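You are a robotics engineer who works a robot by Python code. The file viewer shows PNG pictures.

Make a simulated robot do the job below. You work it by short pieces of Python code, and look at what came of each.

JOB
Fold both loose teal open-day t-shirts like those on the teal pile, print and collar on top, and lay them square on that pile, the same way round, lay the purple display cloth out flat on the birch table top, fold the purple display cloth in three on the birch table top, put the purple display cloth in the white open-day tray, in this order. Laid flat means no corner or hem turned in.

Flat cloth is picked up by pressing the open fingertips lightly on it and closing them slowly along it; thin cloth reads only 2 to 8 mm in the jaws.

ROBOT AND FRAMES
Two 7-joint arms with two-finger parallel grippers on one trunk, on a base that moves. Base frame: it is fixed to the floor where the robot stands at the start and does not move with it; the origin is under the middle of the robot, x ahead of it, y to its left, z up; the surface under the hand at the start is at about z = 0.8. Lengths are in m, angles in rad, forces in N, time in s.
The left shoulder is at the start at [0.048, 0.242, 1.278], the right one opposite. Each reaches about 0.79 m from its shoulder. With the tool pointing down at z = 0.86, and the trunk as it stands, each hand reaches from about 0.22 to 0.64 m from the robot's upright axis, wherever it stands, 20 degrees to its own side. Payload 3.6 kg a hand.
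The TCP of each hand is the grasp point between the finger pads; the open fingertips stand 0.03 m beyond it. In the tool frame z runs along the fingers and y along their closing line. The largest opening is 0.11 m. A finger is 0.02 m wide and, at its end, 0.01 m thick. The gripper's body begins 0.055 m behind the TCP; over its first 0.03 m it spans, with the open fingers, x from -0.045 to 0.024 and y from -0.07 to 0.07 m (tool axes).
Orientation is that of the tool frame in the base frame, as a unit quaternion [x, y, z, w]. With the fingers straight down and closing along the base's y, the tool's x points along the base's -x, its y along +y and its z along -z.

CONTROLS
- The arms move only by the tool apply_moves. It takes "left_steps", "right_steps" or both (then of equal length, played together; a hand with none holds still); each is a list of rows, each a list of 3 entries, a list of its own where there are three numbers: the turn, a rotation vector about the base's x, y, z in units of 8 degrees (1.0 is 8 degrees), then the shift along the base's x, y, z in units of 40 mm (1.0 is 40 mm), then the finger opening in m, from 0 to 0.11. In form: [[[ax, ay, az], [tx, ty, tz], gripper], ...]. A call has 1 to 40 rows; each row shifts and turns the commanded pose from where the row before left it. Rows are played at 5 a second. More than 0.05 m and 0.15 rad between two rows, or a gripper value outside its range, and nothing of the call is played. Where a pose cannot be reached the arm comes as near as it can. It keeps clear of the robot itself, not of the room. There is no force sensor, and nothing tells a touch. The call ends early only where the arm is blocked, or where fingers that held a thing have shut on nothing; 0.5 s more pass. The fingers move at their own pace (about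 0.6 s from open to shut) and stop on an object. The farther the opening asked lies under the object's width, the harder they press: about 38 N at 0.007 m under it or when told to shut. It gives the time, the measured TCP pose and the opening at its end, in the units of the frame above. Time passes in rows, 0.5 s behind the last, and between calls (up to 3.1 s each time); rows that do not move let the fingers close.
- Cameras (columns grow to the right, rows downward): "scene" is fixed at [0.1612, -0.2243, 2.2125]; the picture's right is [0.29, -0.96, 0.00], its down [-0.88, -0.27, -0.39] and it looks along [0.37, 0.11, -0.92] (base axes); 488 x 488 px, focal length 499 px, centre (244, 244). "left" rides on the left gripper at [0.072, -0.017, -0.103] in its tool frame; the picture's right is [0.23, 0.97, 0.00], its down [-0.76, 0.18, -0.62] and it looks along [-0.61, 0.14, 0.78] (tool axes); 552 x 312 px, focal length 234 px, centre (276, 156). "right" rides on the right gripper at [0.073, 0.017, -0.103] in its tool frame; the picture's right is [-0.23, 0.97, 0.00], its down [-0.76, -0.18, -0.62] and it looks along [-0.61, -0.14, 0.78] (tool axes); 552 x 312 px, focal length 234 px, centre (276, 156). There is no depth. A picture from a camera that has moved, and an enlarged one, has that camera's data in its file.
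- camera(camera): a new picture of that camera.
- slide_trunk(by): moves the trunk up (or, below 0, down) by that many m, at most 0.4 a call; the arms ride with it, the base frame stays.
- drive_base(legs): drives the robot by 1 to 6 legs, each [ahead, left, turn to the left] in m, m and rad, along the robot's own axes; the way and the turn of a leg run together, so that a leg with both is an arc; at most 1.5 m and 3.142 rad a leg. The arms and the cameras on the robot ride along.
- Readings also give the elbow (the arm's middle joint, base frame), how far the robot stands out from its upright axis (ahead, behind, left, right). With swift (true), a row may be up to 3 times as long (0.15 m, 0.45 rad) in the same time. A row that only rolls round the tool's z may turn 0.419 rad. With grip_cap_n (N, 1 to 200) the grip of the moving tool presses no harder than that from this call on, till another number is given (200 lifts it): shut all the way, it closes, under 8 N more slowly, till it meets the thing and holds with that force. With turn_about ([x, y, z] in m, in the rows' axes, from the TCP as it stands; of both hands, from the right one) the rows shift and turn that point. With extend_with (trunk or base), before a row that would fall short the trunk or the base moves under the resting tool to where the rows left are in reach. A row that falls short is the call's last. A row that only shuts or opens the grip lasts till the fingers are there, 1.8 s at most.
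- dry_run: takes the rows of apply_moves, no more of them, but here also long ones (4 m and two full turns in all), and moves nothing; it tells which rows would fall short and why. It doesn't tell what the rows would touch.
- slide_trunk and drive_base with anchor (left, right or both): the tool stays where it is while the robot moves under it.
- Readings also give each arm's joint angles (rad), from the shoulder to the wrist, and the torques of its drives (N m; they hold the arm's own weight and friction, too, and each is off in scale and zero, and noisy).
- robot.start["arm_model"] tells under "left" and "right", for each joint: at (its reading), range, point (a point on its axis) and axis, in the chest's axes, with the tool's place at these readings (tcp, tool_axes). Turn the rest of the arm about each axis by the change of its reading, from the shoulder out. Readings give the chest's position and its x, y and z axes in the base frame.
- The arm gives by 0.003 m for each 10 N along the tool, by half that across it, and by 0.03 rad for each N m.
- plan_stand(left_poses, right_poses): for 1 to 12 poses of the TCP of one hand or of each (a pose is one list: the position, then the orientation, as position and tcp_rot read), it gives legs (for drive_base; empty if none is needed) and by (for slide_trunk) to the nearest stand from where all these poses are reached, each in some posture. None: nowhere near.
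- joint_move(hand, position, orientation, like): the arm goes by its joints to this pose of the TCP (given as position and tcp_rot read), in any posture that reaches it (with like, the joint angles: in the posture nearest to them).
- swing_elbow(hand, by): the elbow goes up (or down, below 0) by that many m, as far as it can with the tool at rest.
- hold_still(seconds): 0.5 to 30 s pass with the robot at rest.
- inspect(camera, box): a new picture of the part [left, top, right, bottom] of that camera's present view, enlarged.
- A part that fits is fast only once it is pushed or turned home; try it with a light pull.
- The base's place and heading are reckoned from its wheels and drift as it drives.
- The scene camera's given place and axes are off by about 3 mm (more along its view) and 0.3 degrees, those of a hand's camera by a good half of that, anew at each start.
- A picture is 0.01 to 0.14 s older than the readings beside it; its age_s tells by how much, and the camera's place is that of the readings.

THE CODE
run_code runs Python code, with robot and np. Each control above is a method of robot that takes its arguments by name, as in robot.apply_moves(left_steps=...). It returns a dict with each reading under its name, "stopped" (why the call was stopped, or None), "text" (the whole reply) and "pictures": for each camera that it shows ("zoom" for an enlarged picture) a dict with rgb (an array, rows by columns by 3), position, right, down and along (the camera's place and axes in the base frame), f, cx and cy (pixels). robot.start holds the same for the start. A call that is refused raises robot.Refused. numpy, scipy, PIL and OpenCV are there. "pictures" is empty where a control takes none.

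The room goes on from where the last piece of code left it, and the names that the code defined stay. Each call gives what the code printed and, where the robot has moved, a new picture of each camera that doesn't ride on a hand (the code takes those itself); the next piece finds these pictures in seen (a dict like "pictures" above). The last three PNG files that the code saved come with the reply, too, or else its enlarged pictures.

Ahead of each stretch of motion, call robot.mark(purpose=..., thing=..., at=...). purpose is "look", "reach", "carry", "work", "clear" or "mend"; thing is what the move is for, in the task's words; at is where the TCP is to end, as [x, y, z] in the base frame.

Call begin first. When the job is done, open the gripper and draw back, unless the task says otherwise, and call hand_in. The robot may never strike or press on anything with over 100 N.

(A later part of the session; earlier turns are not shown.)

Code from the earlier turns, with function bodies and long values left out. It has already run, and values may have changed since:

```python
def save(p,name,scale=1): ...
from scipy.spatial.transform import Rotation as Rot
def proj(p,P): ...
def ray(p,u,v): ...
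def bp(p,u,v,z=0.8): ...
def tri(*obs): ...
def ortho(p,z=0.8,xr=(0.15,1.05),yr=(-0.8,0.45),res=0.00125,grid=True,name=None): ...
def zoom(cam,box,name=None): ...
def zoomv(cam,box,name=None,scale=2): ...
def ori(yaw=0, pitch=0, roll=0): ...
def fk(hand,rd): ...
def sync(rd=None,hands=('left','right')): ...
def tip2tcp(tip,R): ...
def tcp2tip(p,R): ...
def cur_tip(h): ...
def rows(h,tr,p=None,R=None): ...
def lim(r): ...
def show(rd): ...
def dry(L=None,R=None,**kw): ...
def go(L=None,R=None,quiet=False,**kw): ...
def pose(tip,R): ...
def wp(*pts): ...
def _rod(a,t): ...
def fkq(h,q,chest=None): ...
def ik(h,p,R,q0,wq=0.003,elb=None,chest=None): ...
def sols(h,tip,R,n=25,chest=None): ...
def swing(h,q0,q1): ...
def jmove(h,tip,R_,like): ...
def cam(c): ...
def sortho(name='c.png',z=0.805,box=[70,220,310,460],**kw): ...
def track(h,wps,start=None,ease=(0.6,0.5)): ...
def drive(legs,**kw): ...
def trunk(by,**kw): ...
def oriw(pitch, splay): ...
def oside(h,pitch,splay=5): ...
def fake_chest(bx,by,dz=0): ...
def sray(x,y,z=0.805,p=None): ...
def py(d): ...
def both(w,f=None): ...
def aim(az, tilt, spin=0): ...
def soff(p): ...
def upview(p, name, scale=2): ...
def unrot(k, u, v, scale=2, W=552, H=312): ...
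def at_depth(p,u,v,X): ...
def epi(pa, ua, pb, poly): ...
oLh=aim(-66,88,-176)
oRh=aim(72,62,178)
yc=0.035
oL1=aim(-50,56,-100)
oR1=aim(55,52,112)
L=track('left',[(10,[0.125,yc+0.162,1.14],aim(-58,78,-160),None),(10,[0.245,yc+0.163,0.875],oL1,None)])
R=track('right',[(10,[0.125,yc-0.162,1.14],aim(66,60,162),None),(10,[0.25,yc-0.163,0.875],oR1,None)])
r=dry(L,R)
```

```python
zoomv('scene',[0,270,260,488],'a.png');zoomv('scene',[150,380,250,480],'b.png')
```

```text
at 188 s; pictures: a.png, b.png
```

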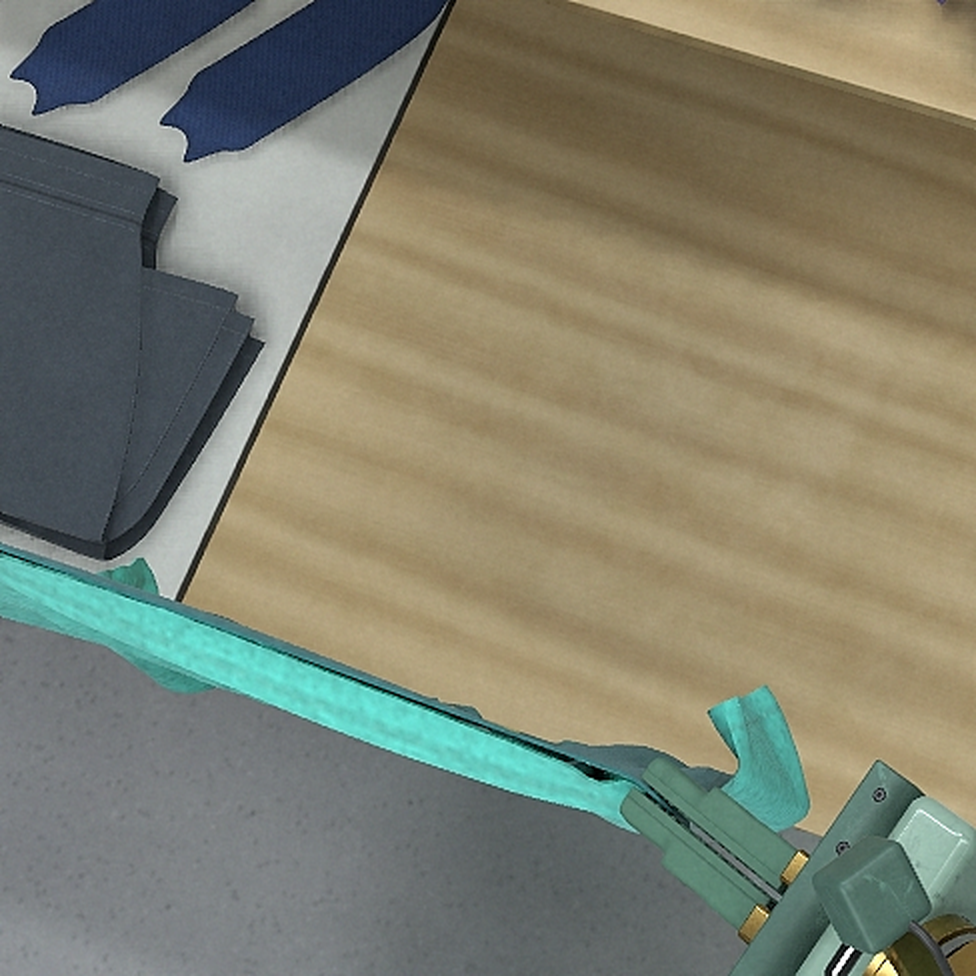

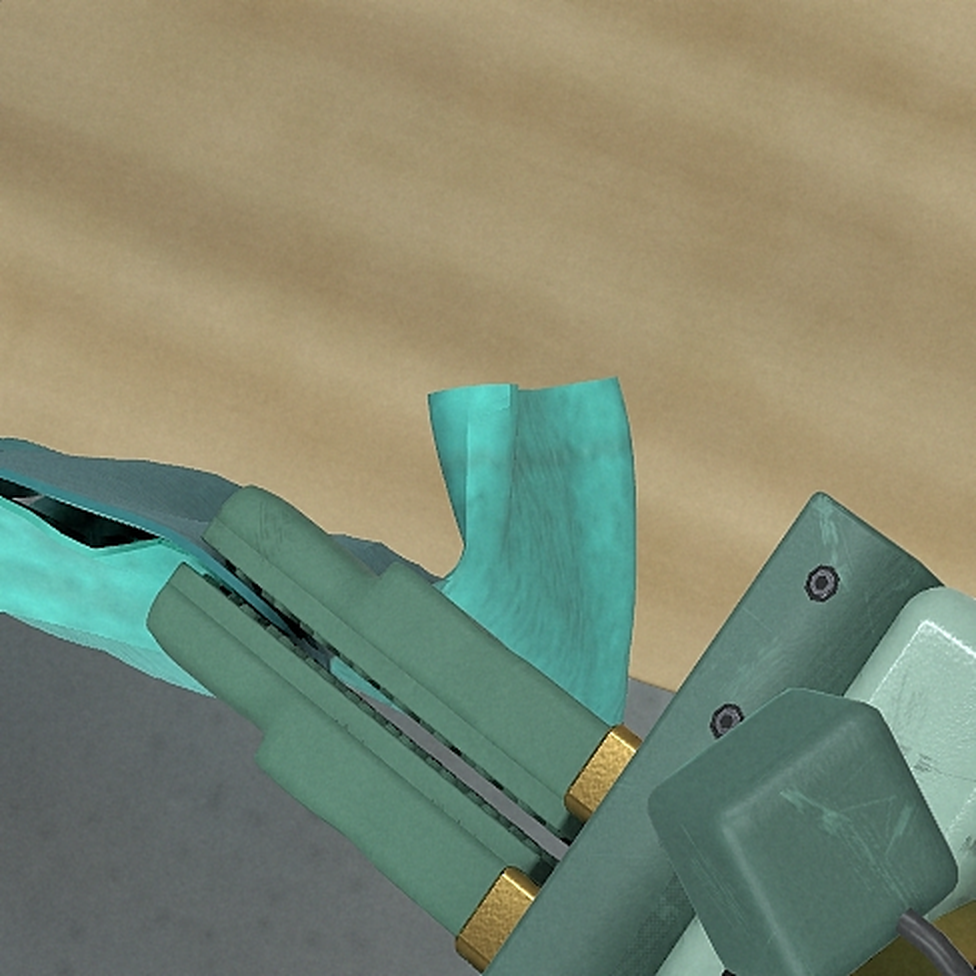

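```python
def pair(w):
    L=track('left',[(n,[x,y+0.162,z],a,None) for n,x,y,z,a,b in w]);R=track('right',[(n,[x+0.003,y-0.162,z],b,None) for n,x,y,z,a,b in w]);return L,R
oL2=aim(-58,80,-165);oR2=aim(68,60,168)
L,R=pair([(6,0.075,0.015,1.36,aim(-60,85,-172),aim(70,61,174)),(8,0.055,0.0,1.155,oL2,oR2),(4,0.055,0.0,1.155,None,None)])
r=dry(L,R)
if 'every row' in r['text']:
    go(L,R)
    zoomv('scene',[0,300,260,488],'a.png');save(cam('left'),'b.png',2);save(cam('right'),'c.png',2)
```

```text
left_steps 18 [0.034 0.02 ]
right_steps 18 [0.034 0.016]
left hand would fall short: row 10, 11 (row 10: joint 4 at its end (1 is at the shoulder); short by 0.034 m and 0.017 rad; the last pose is in reach with the trunk moved by 0.05 m; with extend_with the robot looks for a place from which the rows are in reach)
at 192 s; pictures: scene
```

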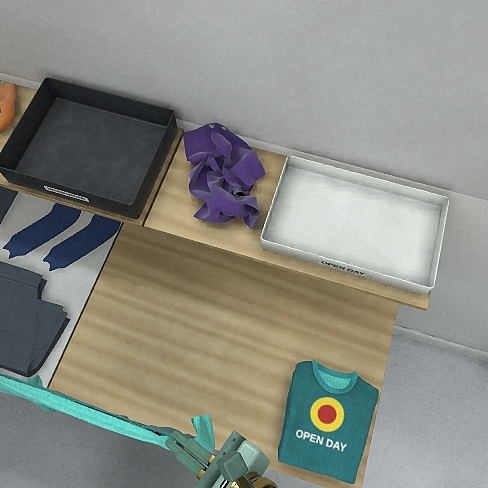

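```python
oL2=aim(-72,80,-165);oR2=aim(72,60,168)
L,R=pair([(6,0.08,0.015,1.36,aim(-72,85,-172),aim(72,61,174)),(8,0.06,0.0,1.155,oL2,oR2),(4,0.06,0.0,1.155,None,None)])
r=dry(L,R)
if 'every row' in r['text']:
    go(L,R)
    zoomv('scene',[0,300,260,488],'a.png');save(cam('left'),'b.png',2);save(cam('right'),'c.png',2)
```

```text
left_steps 18 [0.034 0.037]
right_steps 18 [0.034 0.013]
every row is in reach
l tip [0.0612 0.161  1.1549] err [ 1.2 -1.  -0.1] rerr 0.003 g 0.0025 elb [-0.211, 0.3819, 0.9891] q [0.192, 0.335, 0.195, 2.318, 2.117, -1.714, -2.983]
r tip [ 0.0637 -0.1623  1.1542] err [ 0.7 -0.3 -0.8] rerr 0.003 g 0.0022 elb [-0.192, -0.4329, 1.0721] q [0.314, 0.785, 0.154, 2.269, 2.262, -1.744, -2.882]
t 196.8 stopped None chest [-0.2914, 0.0318, 1.2783] base [-0.3222, 0.0333, 0.001]
at 198 s; pictures: scene, a.png, b.png, c.png
```

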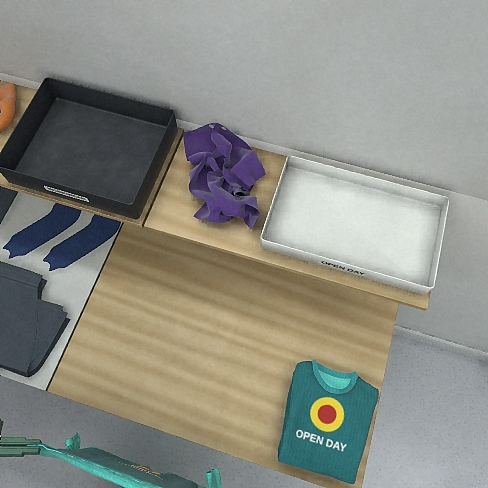

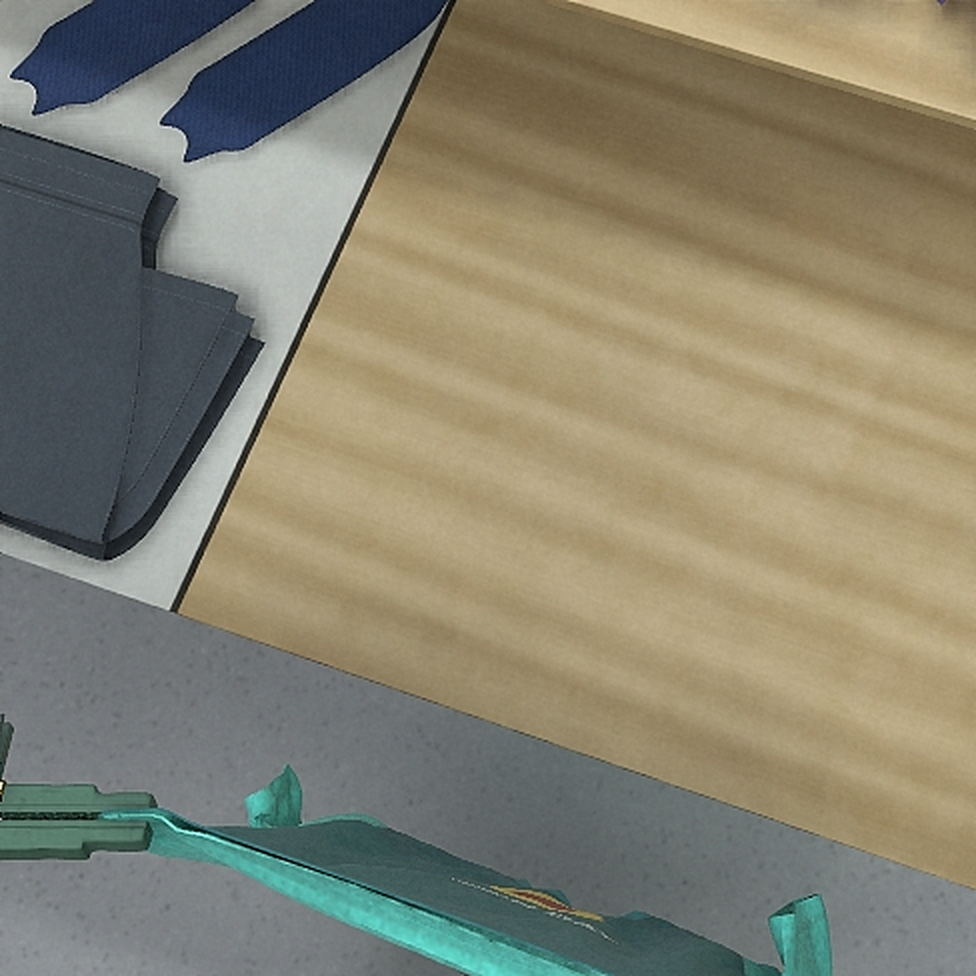

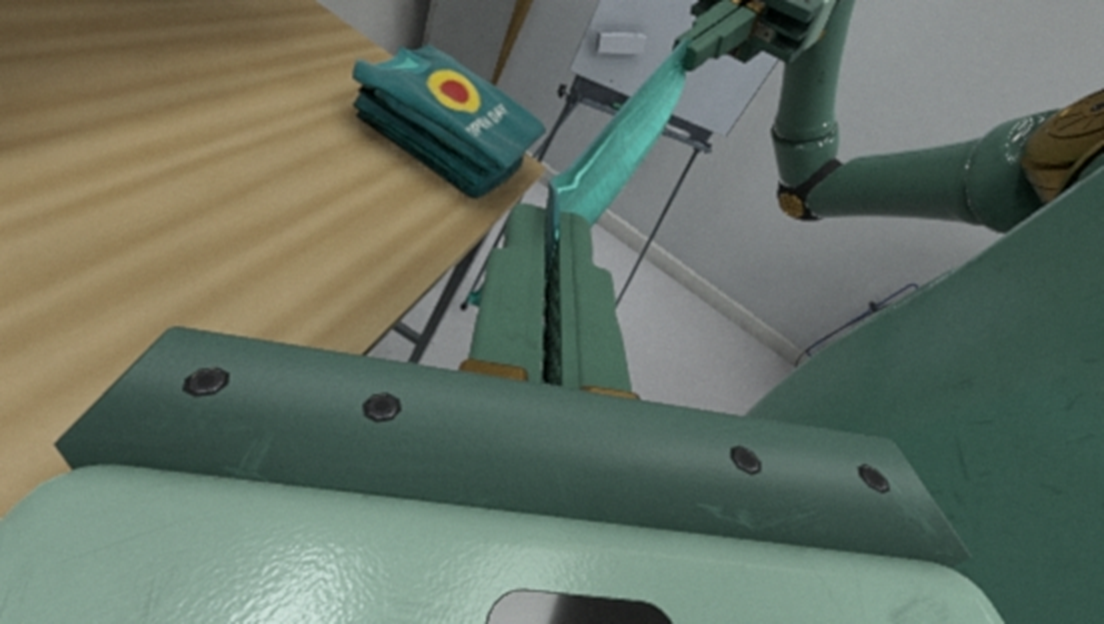

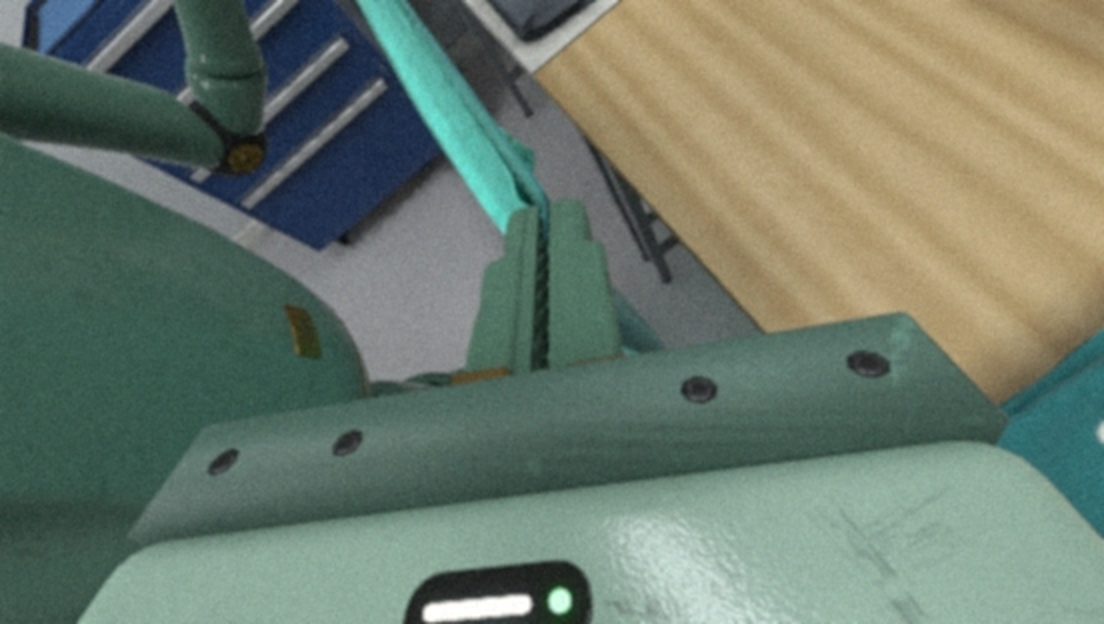

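```python
SA=soff(zoomv('scene',[180,440,240,488],'a.png'));LA=zoomv('left',[205,125,265,175],'b.png')
Sw=soff(robot.inspect(camera='scene',box=[0,300,260,488])['pictures']['zoom']);Lw=cam('left')
for a in((818,895),(770,918)):
    for b in((462,305),(476,292)):
        print(a,b,tri((Sw,a[0]/2,a[1]/2),(Lw,b[0]/2,b[1]/2)))
print(bp(Sw,288/2,766/2,0.78),bp(Sw,248/2,797/2,0.8))
```

```text
(818, 895) (462, 305) (array([ 0.11847624, -0.1617991 ,  0.73829385]), [array([ 0.2, -1.4]), array([0.6, 0.3])])
(818, 895) (476, 292) (array([ 0.1153248 , -0.16389422,  0.77355287]), [array([-0.3,  1.9]), array([-0.8, -0.4])])
(770, 918) (462, 305) (array([ 0.10507816, -0.13389463,  0.77208329]), [array([ 1.2, -8.8]), array([3.9, 1.9])])
(770, 918) (476, 292) (array([ 0.10244292, -0.13667093,  0.80383174]), [array([ 0.8, -5.6]), array([2.5, 1.3])])
[0.08798009 0.22544843 0.78      ] [0.06217084 0.23760908 0.8       ]
at 198 s; pictures: a.png, b.png
```

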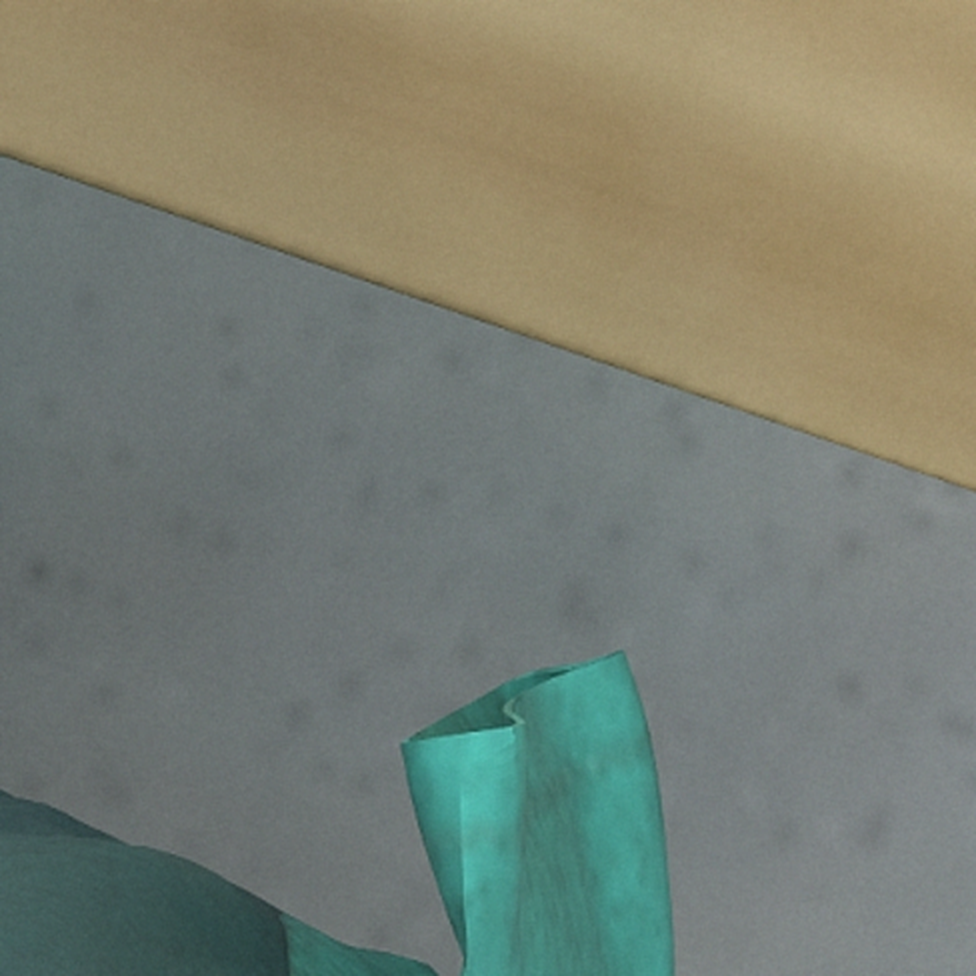

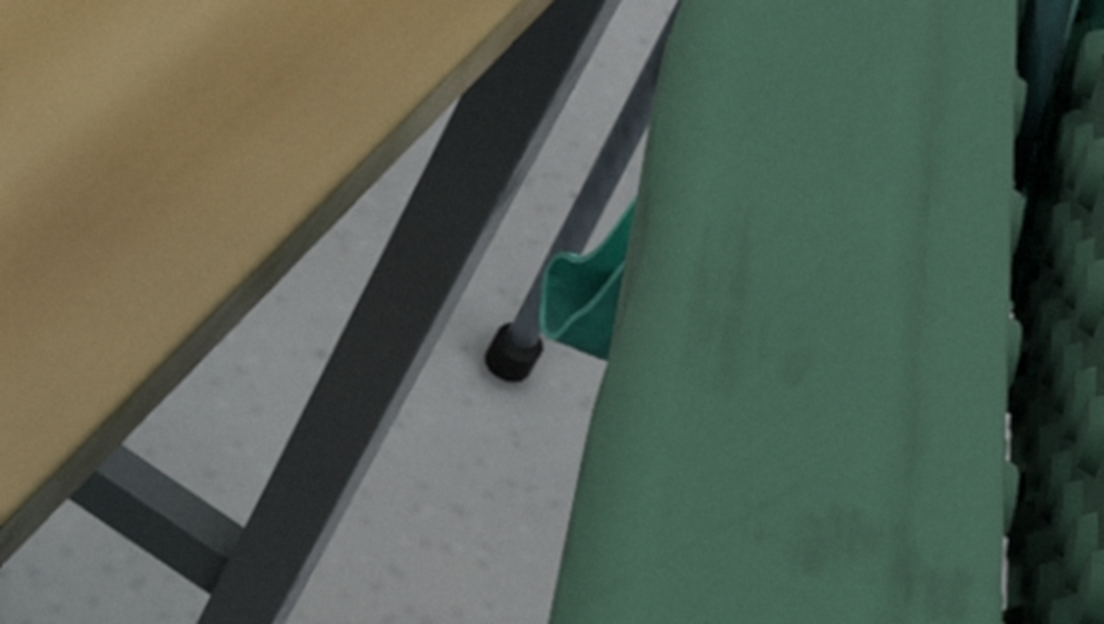

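```python
oL3=aim(-66,78,-158);oR3=aim(68,59,160)
L,R=pair([(3,0.098,-0.005,1.16,None,None),(6,0.135,0.075,1.16,oL3,oR3)])
r=dry(L,R)
if 'every row' in r['text']:
    go(L,R)
    zoomv('scene',[0,300,260,488],'a.png')
```

```text
left_steps 9 [0.019 0.03 ]
right_steps 9 [0.019 0.031]
every row is in reach
l tip [0.1364 0.2358 1.1599] err [ 1.3 -1.2 -0.1] rerr 0.003 g 0.0025 elb [-0.1718, 0.4178, 1.018] q [0.347, 0.456, 0.25, 2.039, 2.169, -1.731, -2.927]
r tip [ 0.1387 -0.0874  1.1598] err [ 0.8 -0.5 -0.2] rerr 0.005 g 0.0022 elb [-0.104, -0.375, 1.07] q [0.649, 0.578, -0.199, 2.124, 1.946, -1.745, -2.581]
t 199.9 stopped None chest [-0.2913, 0.0317, 1.2786] base [-0.3222, 0.0333, 0.001]
at 200 s; pictures: scene, a.png
```

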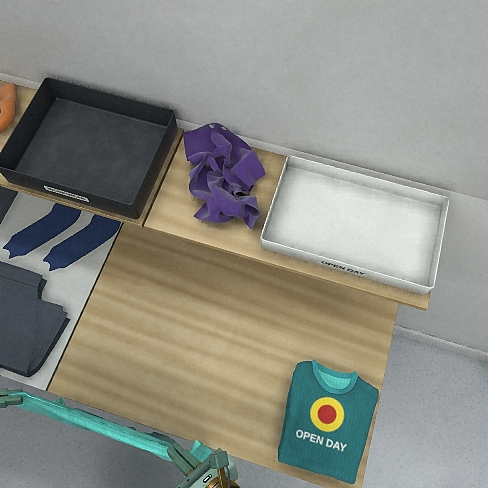

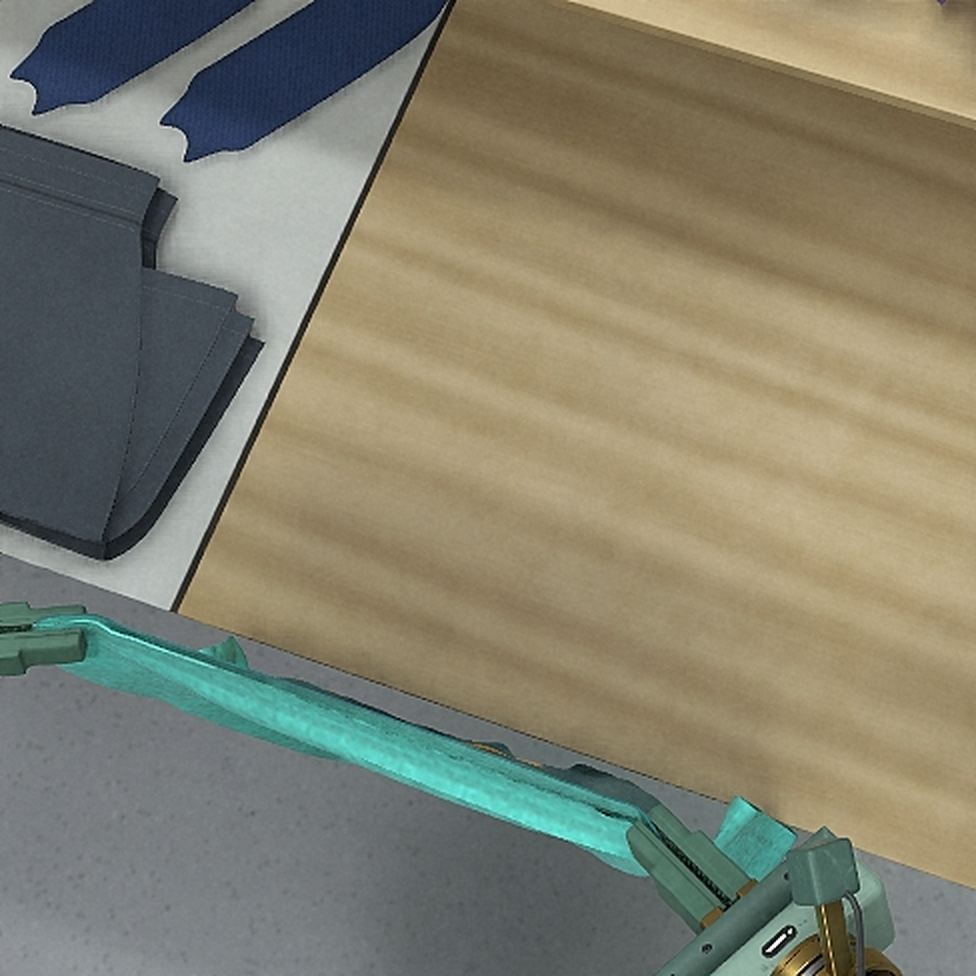

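```python
L=track('left',[(7,[0.155,0.255,1.215],aim(-66,74,-154),None)]);R=track('right',[(7,[0.215,-0.055,1.155],aim(68,60,152),None)])
r=dry(L,R)
if 'every row' in r['text']:
    go(L,R)
    zoomv('scene',[0,300,260,488],'a.png');save(cam('left'),'b.png',2);save(cam('right'),'c.png',2)
```

```text
left_steps 7 [0.009 0.014]
right_steps 7 [0.012 0.02 ]
every row is in reach
l tip [0.1564 0.2546 1.2146] err [ 1.4 -0.3 -0.4] rerr 0.006 g 0.0025 elb [-0.132, 0.46, 1.069] q [0.557, 0.627, 0.154, 1.953, 2.241, -1.737, -2.733]
r tip [ 0.2163 -0.0551  1.1549] err [ 1.3 -0.1 -0.1] rerr 0.002 g 0.0022 elb [-0.057, -0.325, 1.08] q [0.808, 0.405, -0.297, 1.81, 1.827, -1.724, -2.588]
t 203.6 stopped None chest [-0.2915, 0.0319, 1.2788] base [-0.3222, 0.0333, 0.001]
at 205 s; pictures: scene, a.png, b.png, c.png
```

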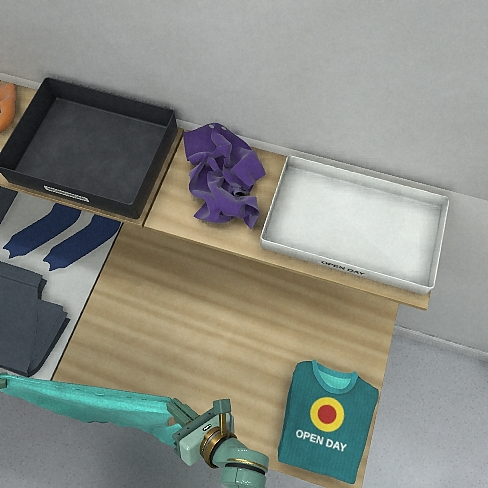

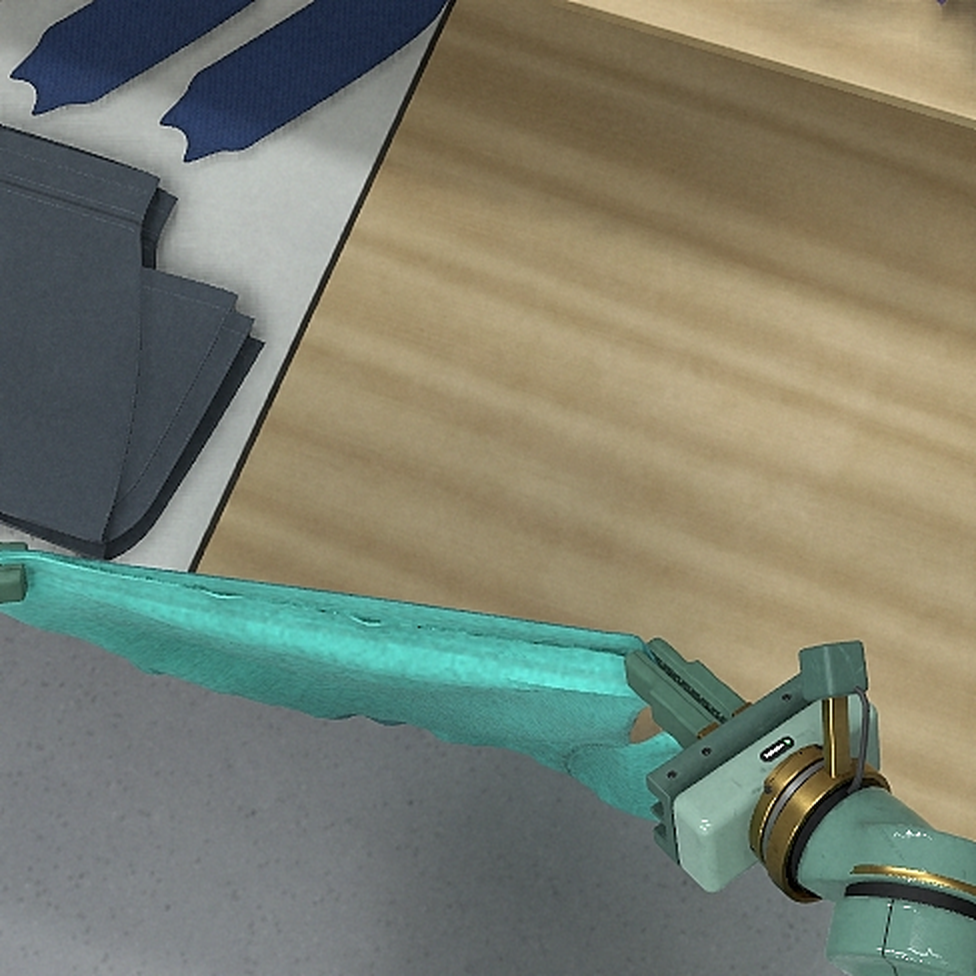

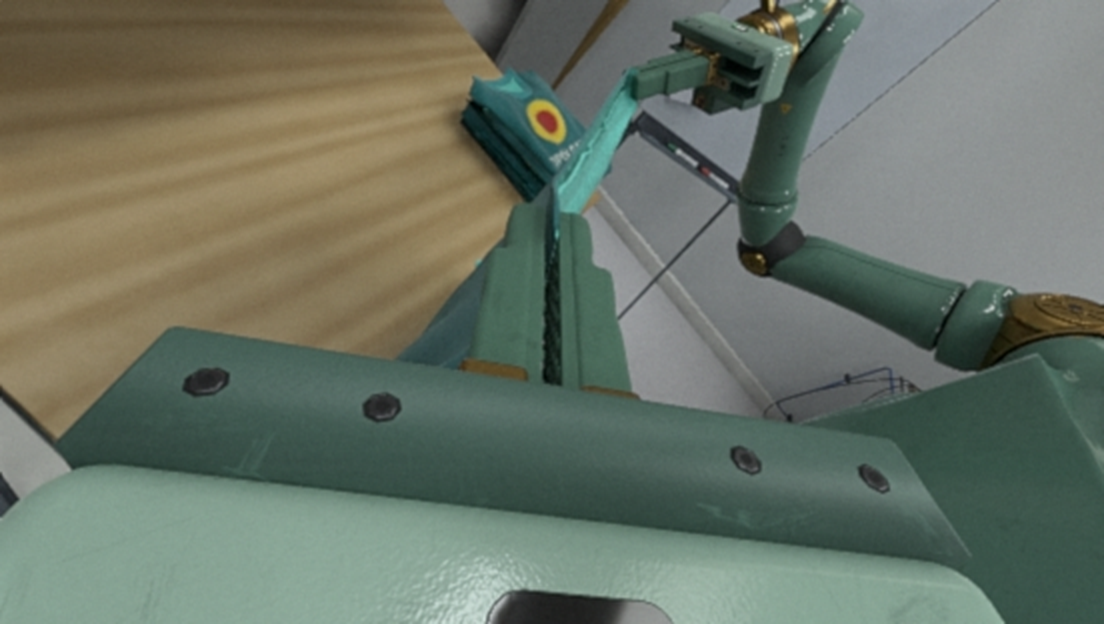

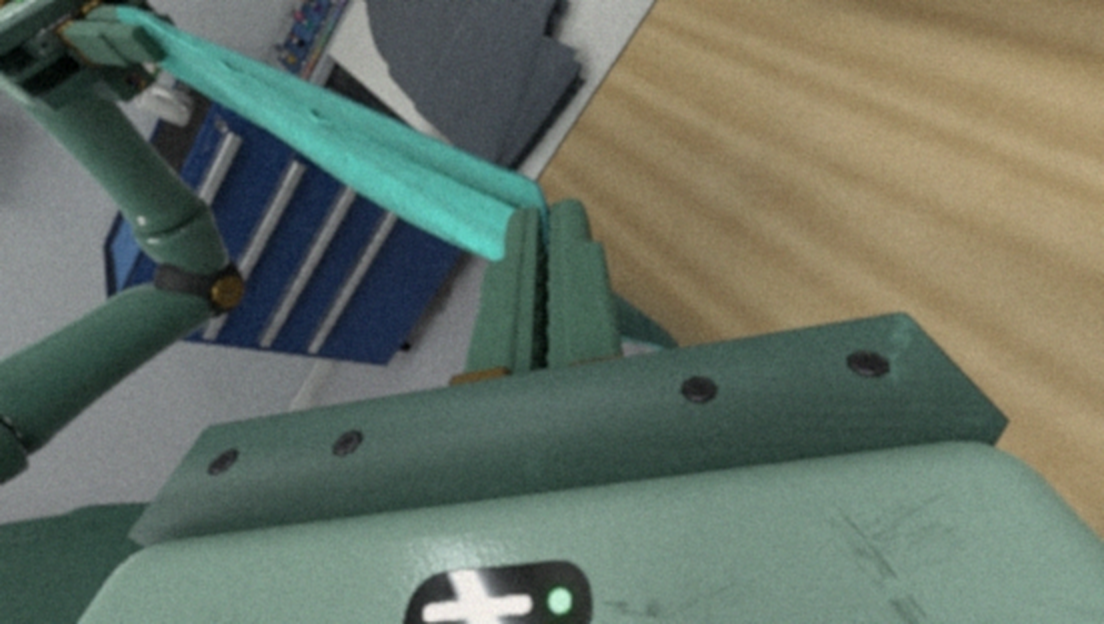

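```python
L=track('left',[(4,[0.175,0.235,1.165],aim(-63,72,-148),None),(5,[0.255,0.195,1.135],aim(-58,68,-140),None)])
R=track('right',[(4,[0.23,-0.085,1.15],aim(66,59,149),None),(5,[0.258,-0.129,1.135],aim(64,58,144),None)])
r=dry(L,R)
if 'every row' in r['text']:
    go(L,R)
    zoomv('scene',[0,270,290,488],'a.png')
```

```text
left_steps 9 [0.023 0.04 ]
right_steps 9 [0.012 0.022]
every row is in reach
l tip [0.2556 0.1939 1.1341] err [ 0.6 -1.1 -0.8] rerr 0.005 g 0.0025 elb [-0.0889, 0.391, 1.052] q [0.663, 0.389, -0.068, 1.726, 1.761, -1.611, -2.602]
r tip [ 0.2593 -0.13    1.1345] err [ 1.3 -0.9 -0.4] rerr 0.006 g 0.0022 elb [-0.0591, -0.347, 1.0918] q [0.831, 0.476, -0.223, 1.614, 1.876, -1.749, -2.597]
t 206.9 stopped None chest [-0.2914, 0.032, 1.2783] base [-0.3222, 0.0334, 0.001]
at 207 s; pictures: scene, a.png
```

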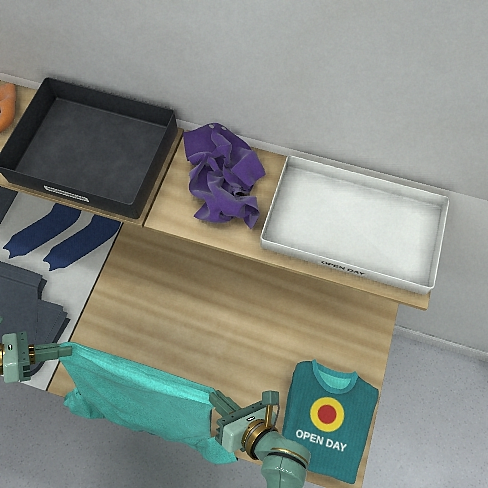

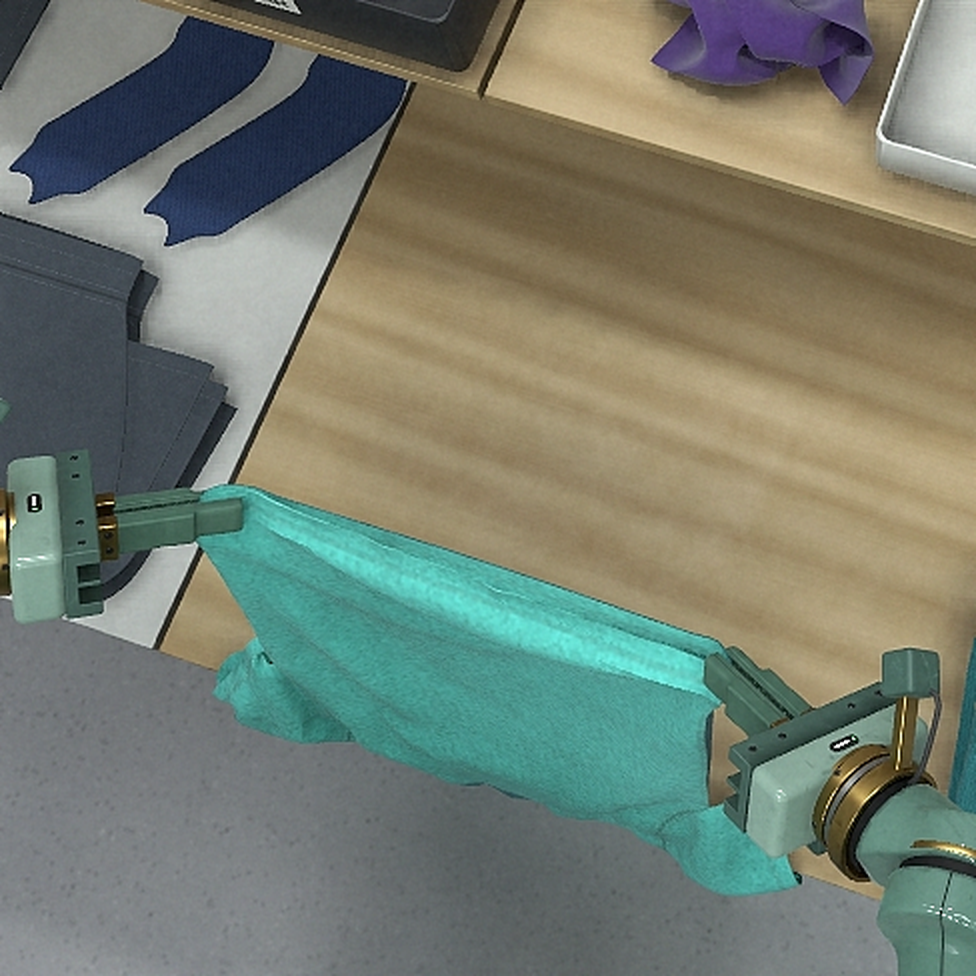

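```python
L,R=pair([(7,0.385,yc,1.085,aim(-53,63,-124),aim(58,56,130))])
r=dry(L,R)
if 'every row' in r['text']:
    go(L,R)
    rd=drive([[0.29,0,0]],anchor='both')
    zoomv('scene',[20,240,290,488],'a.png')
    oL1=aim(-46,55,-98);oR1=aim(52,52,108)
    L,R=pair([(7,0.50,yc,0.97,aim(-49,58,-110),aim(55,54,118)),(8,0.588,yc,0.826,oL1,oR1)])
    r=dry(L,R)
```

```text
left_steps 7 [0.02  0.048]
right_steps 7 [0.02  0.045]
every row is in reach
l tip [0.3861 0.1963 1.0842] err [ 1.2 -0.6 -0.8] rerr 0.005 g 0.0025 elb [-0.0121, 0.3391, 1.1159] q [0.997, 0.22, -0.117, 1.0, 1.541, -1.457, -2.702]
r tip [ 0.3889 -0.1279  1.0857] err [ 0.9 -0.9  0.6] rerr 0.002 g 0.0022 elb [0.008, -0.278, 1.153] q [1.136, 0.248, -0.257, 0.834, 1.616, -1.534, -2.81]
t 209.4 stopped None chest [-0.2917, 0.032, 1.2792] base [-0.3222, 0.0333, 0.001]
l tip [0.3859 0.1955 1.0846] err [0. 0. 0.] rerr 0.000 g 0.0025 elb [0.0518, 0.4241, 1.0041] q [0.101, 0.496, 0.091, 2.377, 1.642, -1.562, -2.094]
r tip [ 0.3892 -0.1284  1.0843] err [0. 0. 0.] rerr 0.000 g 0.0022 elb [0.0881, -0.4022, 1.039] q [0.243, 0.668, -0.047, 2.328, 1.717, -1.573, -2.114]
t 215.8 stopped None chest [-0.0014, 0.0313, 1.2782] base [-0.0287, 0.0333, 0.001]
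left_steps 15 [0.026 0.043]
right_steps 15 [0.026 0.035]
every row is in reach
at 216 s; pictures: scene, a.png
```

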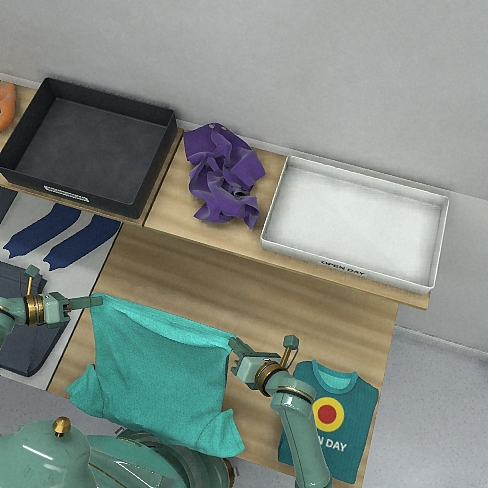

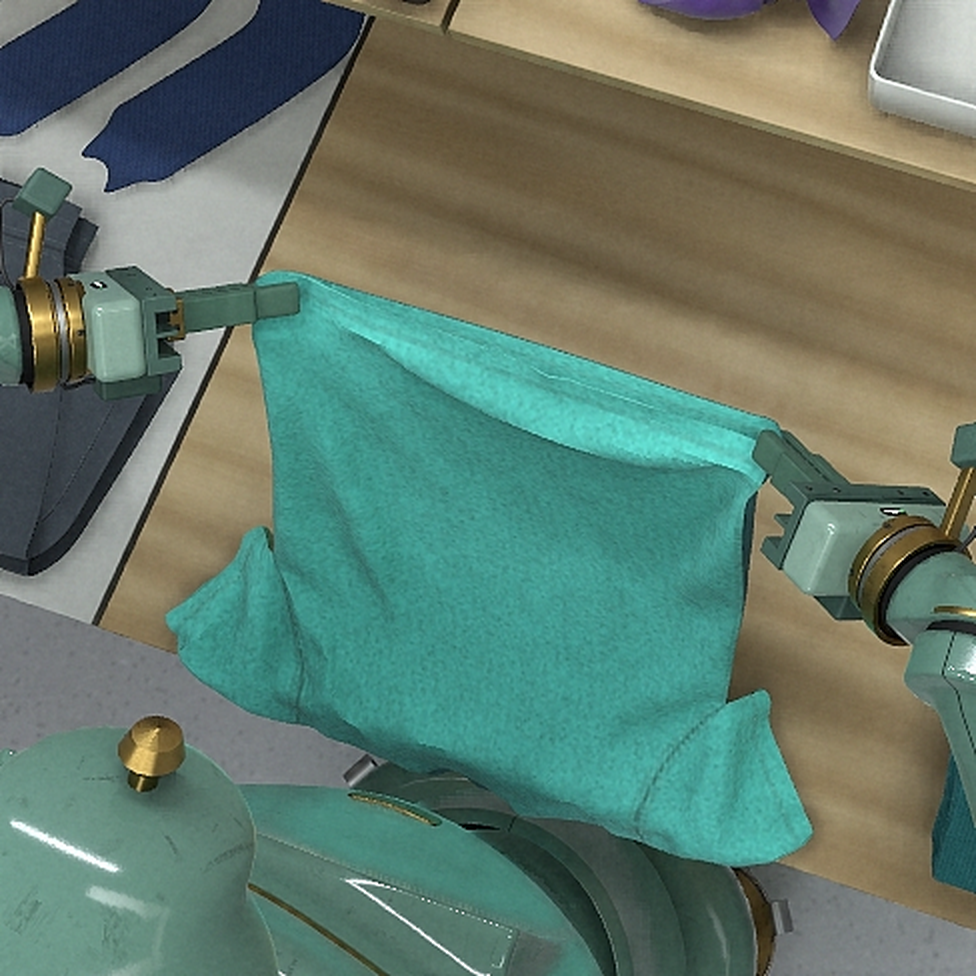

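```python
L=track('left',[(7,[0.50,yc+0.165,0.97],aim(-49,58,-110),None),(8,[0.590,yc+0.166,0.822],oL1,None)])
R=track('right',[(7,[0.505,yc-0.166,0.97],aim(55,54,118),None),(8,[0.596,yc-0.168,0.822],oR1,None)])
r=dry(L,R)
if 'every row' in r['text']:
    go(L,R)
    sortho('a.png',box=[40,220,300,480],xr=(0.08,0.7),yr=(-0.32,0.38));save(cam('left'),'b.png',2);save(cam('right'),'c.png',2)
```

```text
left_steps 15 [0.026 0.043]
right_steps 15 [0.026 0.035]
every row is in reach
l tip [0.5893 0.2009 0.8215] err [-0.6 -0.1 -0.4] rerr 0.005 g 0.0025 elb [0.183, 0.3101, 1.0139] q [0.546, 0.119, -0.009, 0.974, 1.297, -1.089, -2.649]
r tip [ 0.595  -0.1318  0.8222] err [-0.9  1.2  0.3] rerr 0.006 g 0.0022 elb [0.208, -0.2611, 1.0329] q [0.648, 0.178, -0.152, 0.853, 1.398, -1.121, -2.848]
t 219.9 stopped None chest [-0.0018, 0.0313, 1.2782] base [-0.0288, 0.0333, 0.001]
at 220 s; pictures: scene, a.png, b.png, c.png
```

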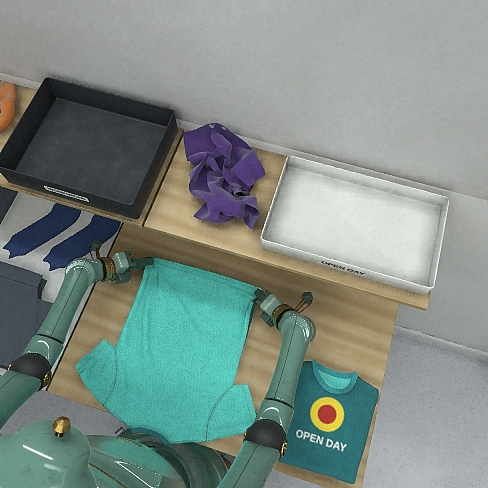

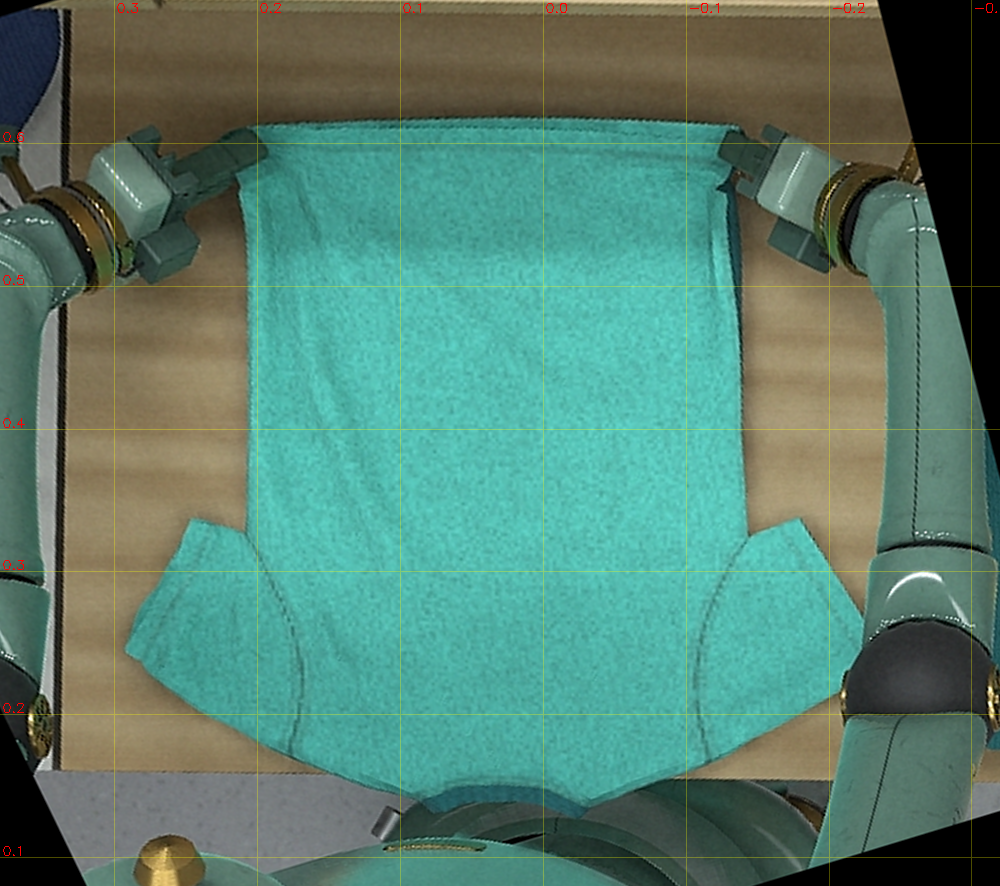

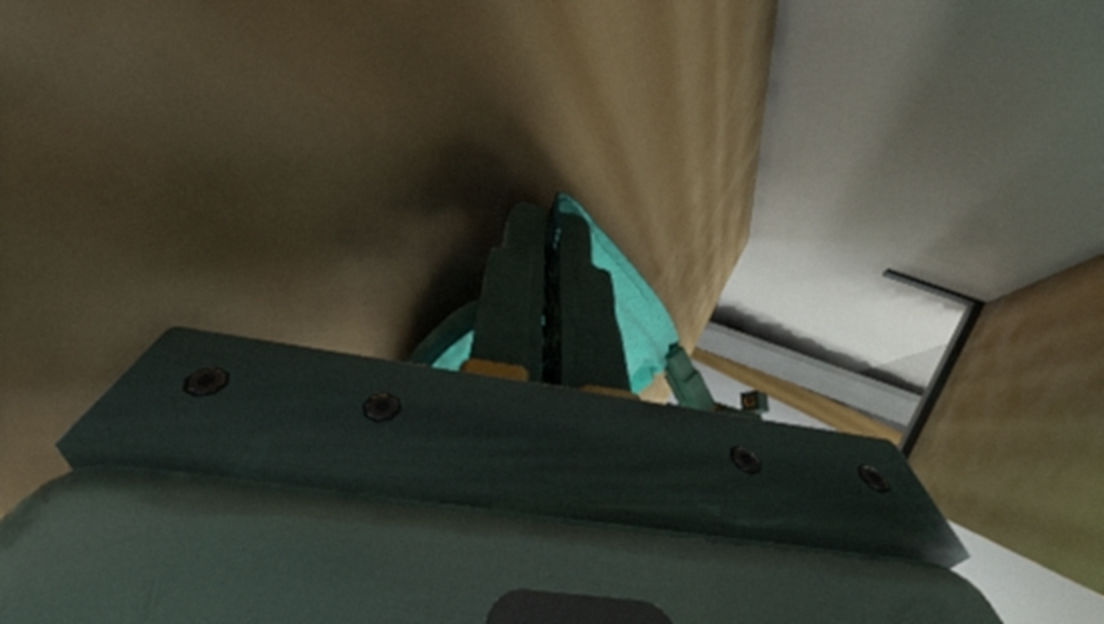

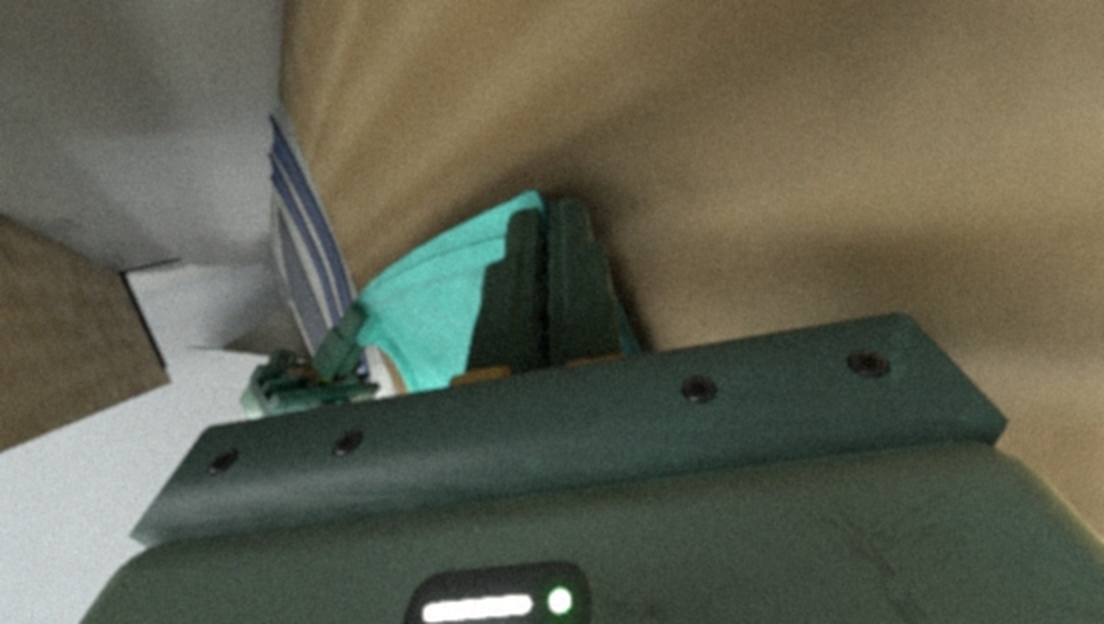

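```python
def rx(d): return Rot.from_euler('x',d,degrees=True)
def rz(d): return Rot.from_euler('z',d,degrees=True)
oC=aim(64,24,0);gC=np.array([0.274,0.267,0.8025])
R=track('right',[(2,[0.597,-0.134,0.822],None,0.022),(3,[0.575,-0.165,0.85],None,0.03),(9,[0.41,0.02,0.90],aim(58,36,45),0.034),(7,[0.282,0.245,0.845],aim(64,25,4),0.034),(3,gC,oC,0.034)])
L=track('left',[(24,None,None,None)])
r=dry(L,R)
L2=wp(([0.59,0.2,0.822],oL1),([0.59,0.2,0.822],oL1),([0.59,0.135,0.87],rx(28)*oL1),([0.59,0.07,0.824],rx(55)*oL1))
R2=wp(([0.41,0.02,0.90],aim(58,36,45)),(gC,oC),([0.272,0.135,0.915],aim(80,34,0)),([0.272,-0.003,0.824],aim(100,44,0)))
r=dry(L2,R2)
```

```text
left_steps 24 [0. 0.]
right_steps 24 [0.046 0.118]
every row is in reach
left_steps 4 [0.093 0.489]
right_steps 4 [0.299 1.06 ]
right hand would fall short: row 2 (row 2: the arm would meet the robot's body; short by 0.011 m and 0.035 rad; another posture of the arm reaches the last pose; with extend_with the robot looks for a place from which the rows are in reach)
at 220 s; pictures: scene
```

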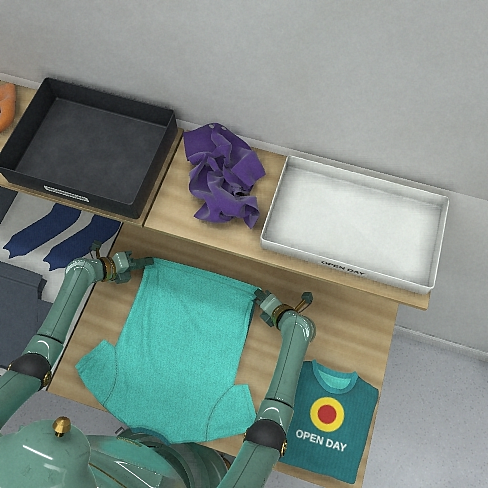

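```python
Lf=track('left',[(3,[0.59,0.182,0.85],rx(12)*oL1,None),(4,[0.59,0.13,0.868],rx(30)*oL1,None),(4,[0.59,0.088,0.85],rx(46)*oL1,None),(3,[0.59,0.07,0.824],rx(55)*oL1,None)])
Rf=track('right',[(3,[0.274,0.235,0.865],aim(68,27,0),None),(4,[0.273,0.135,0.915],aim(80,34,0),None),(4,[0.272,0.04,0.878],aim(93,40,0),None),(3,[0.272,-0.003,0.824],aim(100,44,0),None)],start=(gC,oC,0))
r=dry(L+Lf,R+Rf)
```

```text
left_steps 38 [0.017 0.079]
right_steps 38 [0.046 0.118]
every row is in reach
at 220 s; pictures: scene
```

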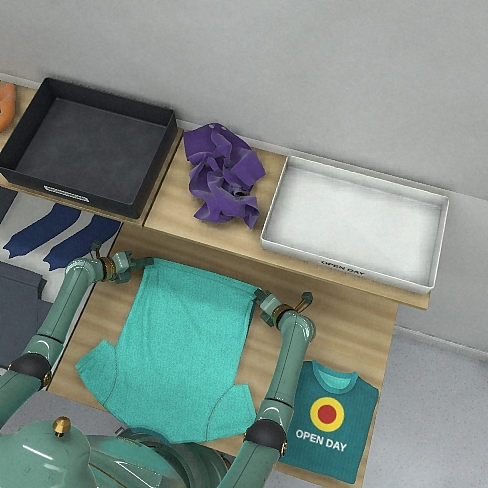

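```python
robot.mark(purpose='reach',thing='left sleeve of the second teal t-shirt',at=list(map(float,R[-1][0])))
go(None,R)
sortho('a.png',box=[40,220,300,480],xr=(0.08,0.7),yr=(-0.32,0.38));save(cam('right'),'c.png',2)
```

```text
l tip [0.5889 0.2008 0.8222] err [-1.  -0.2  0.3] rerr 0.003 g 0.0025 elb [0.182, 0.3101, 1.0142] q [0.545, 0.119, -0.01, 0.977, 1.293, -1.087, -2.646]
r tip [0.2737 0.2669 0.804 ] err [-0.3 -0.1  1.5] rerr 0.003 g 0.0335 elb [0.2019, -0.0981, 1.05] q [0.759, -0.272, -1.58, 1.204, 0.876, -1.309, 0.813]
t 226.9 stopped None chest [-0.0021, 0.0314, 1.2787] base [-0.0288, 0.0333, 0.001]
at 227 s; pictures: scene, a.png, c.png
```

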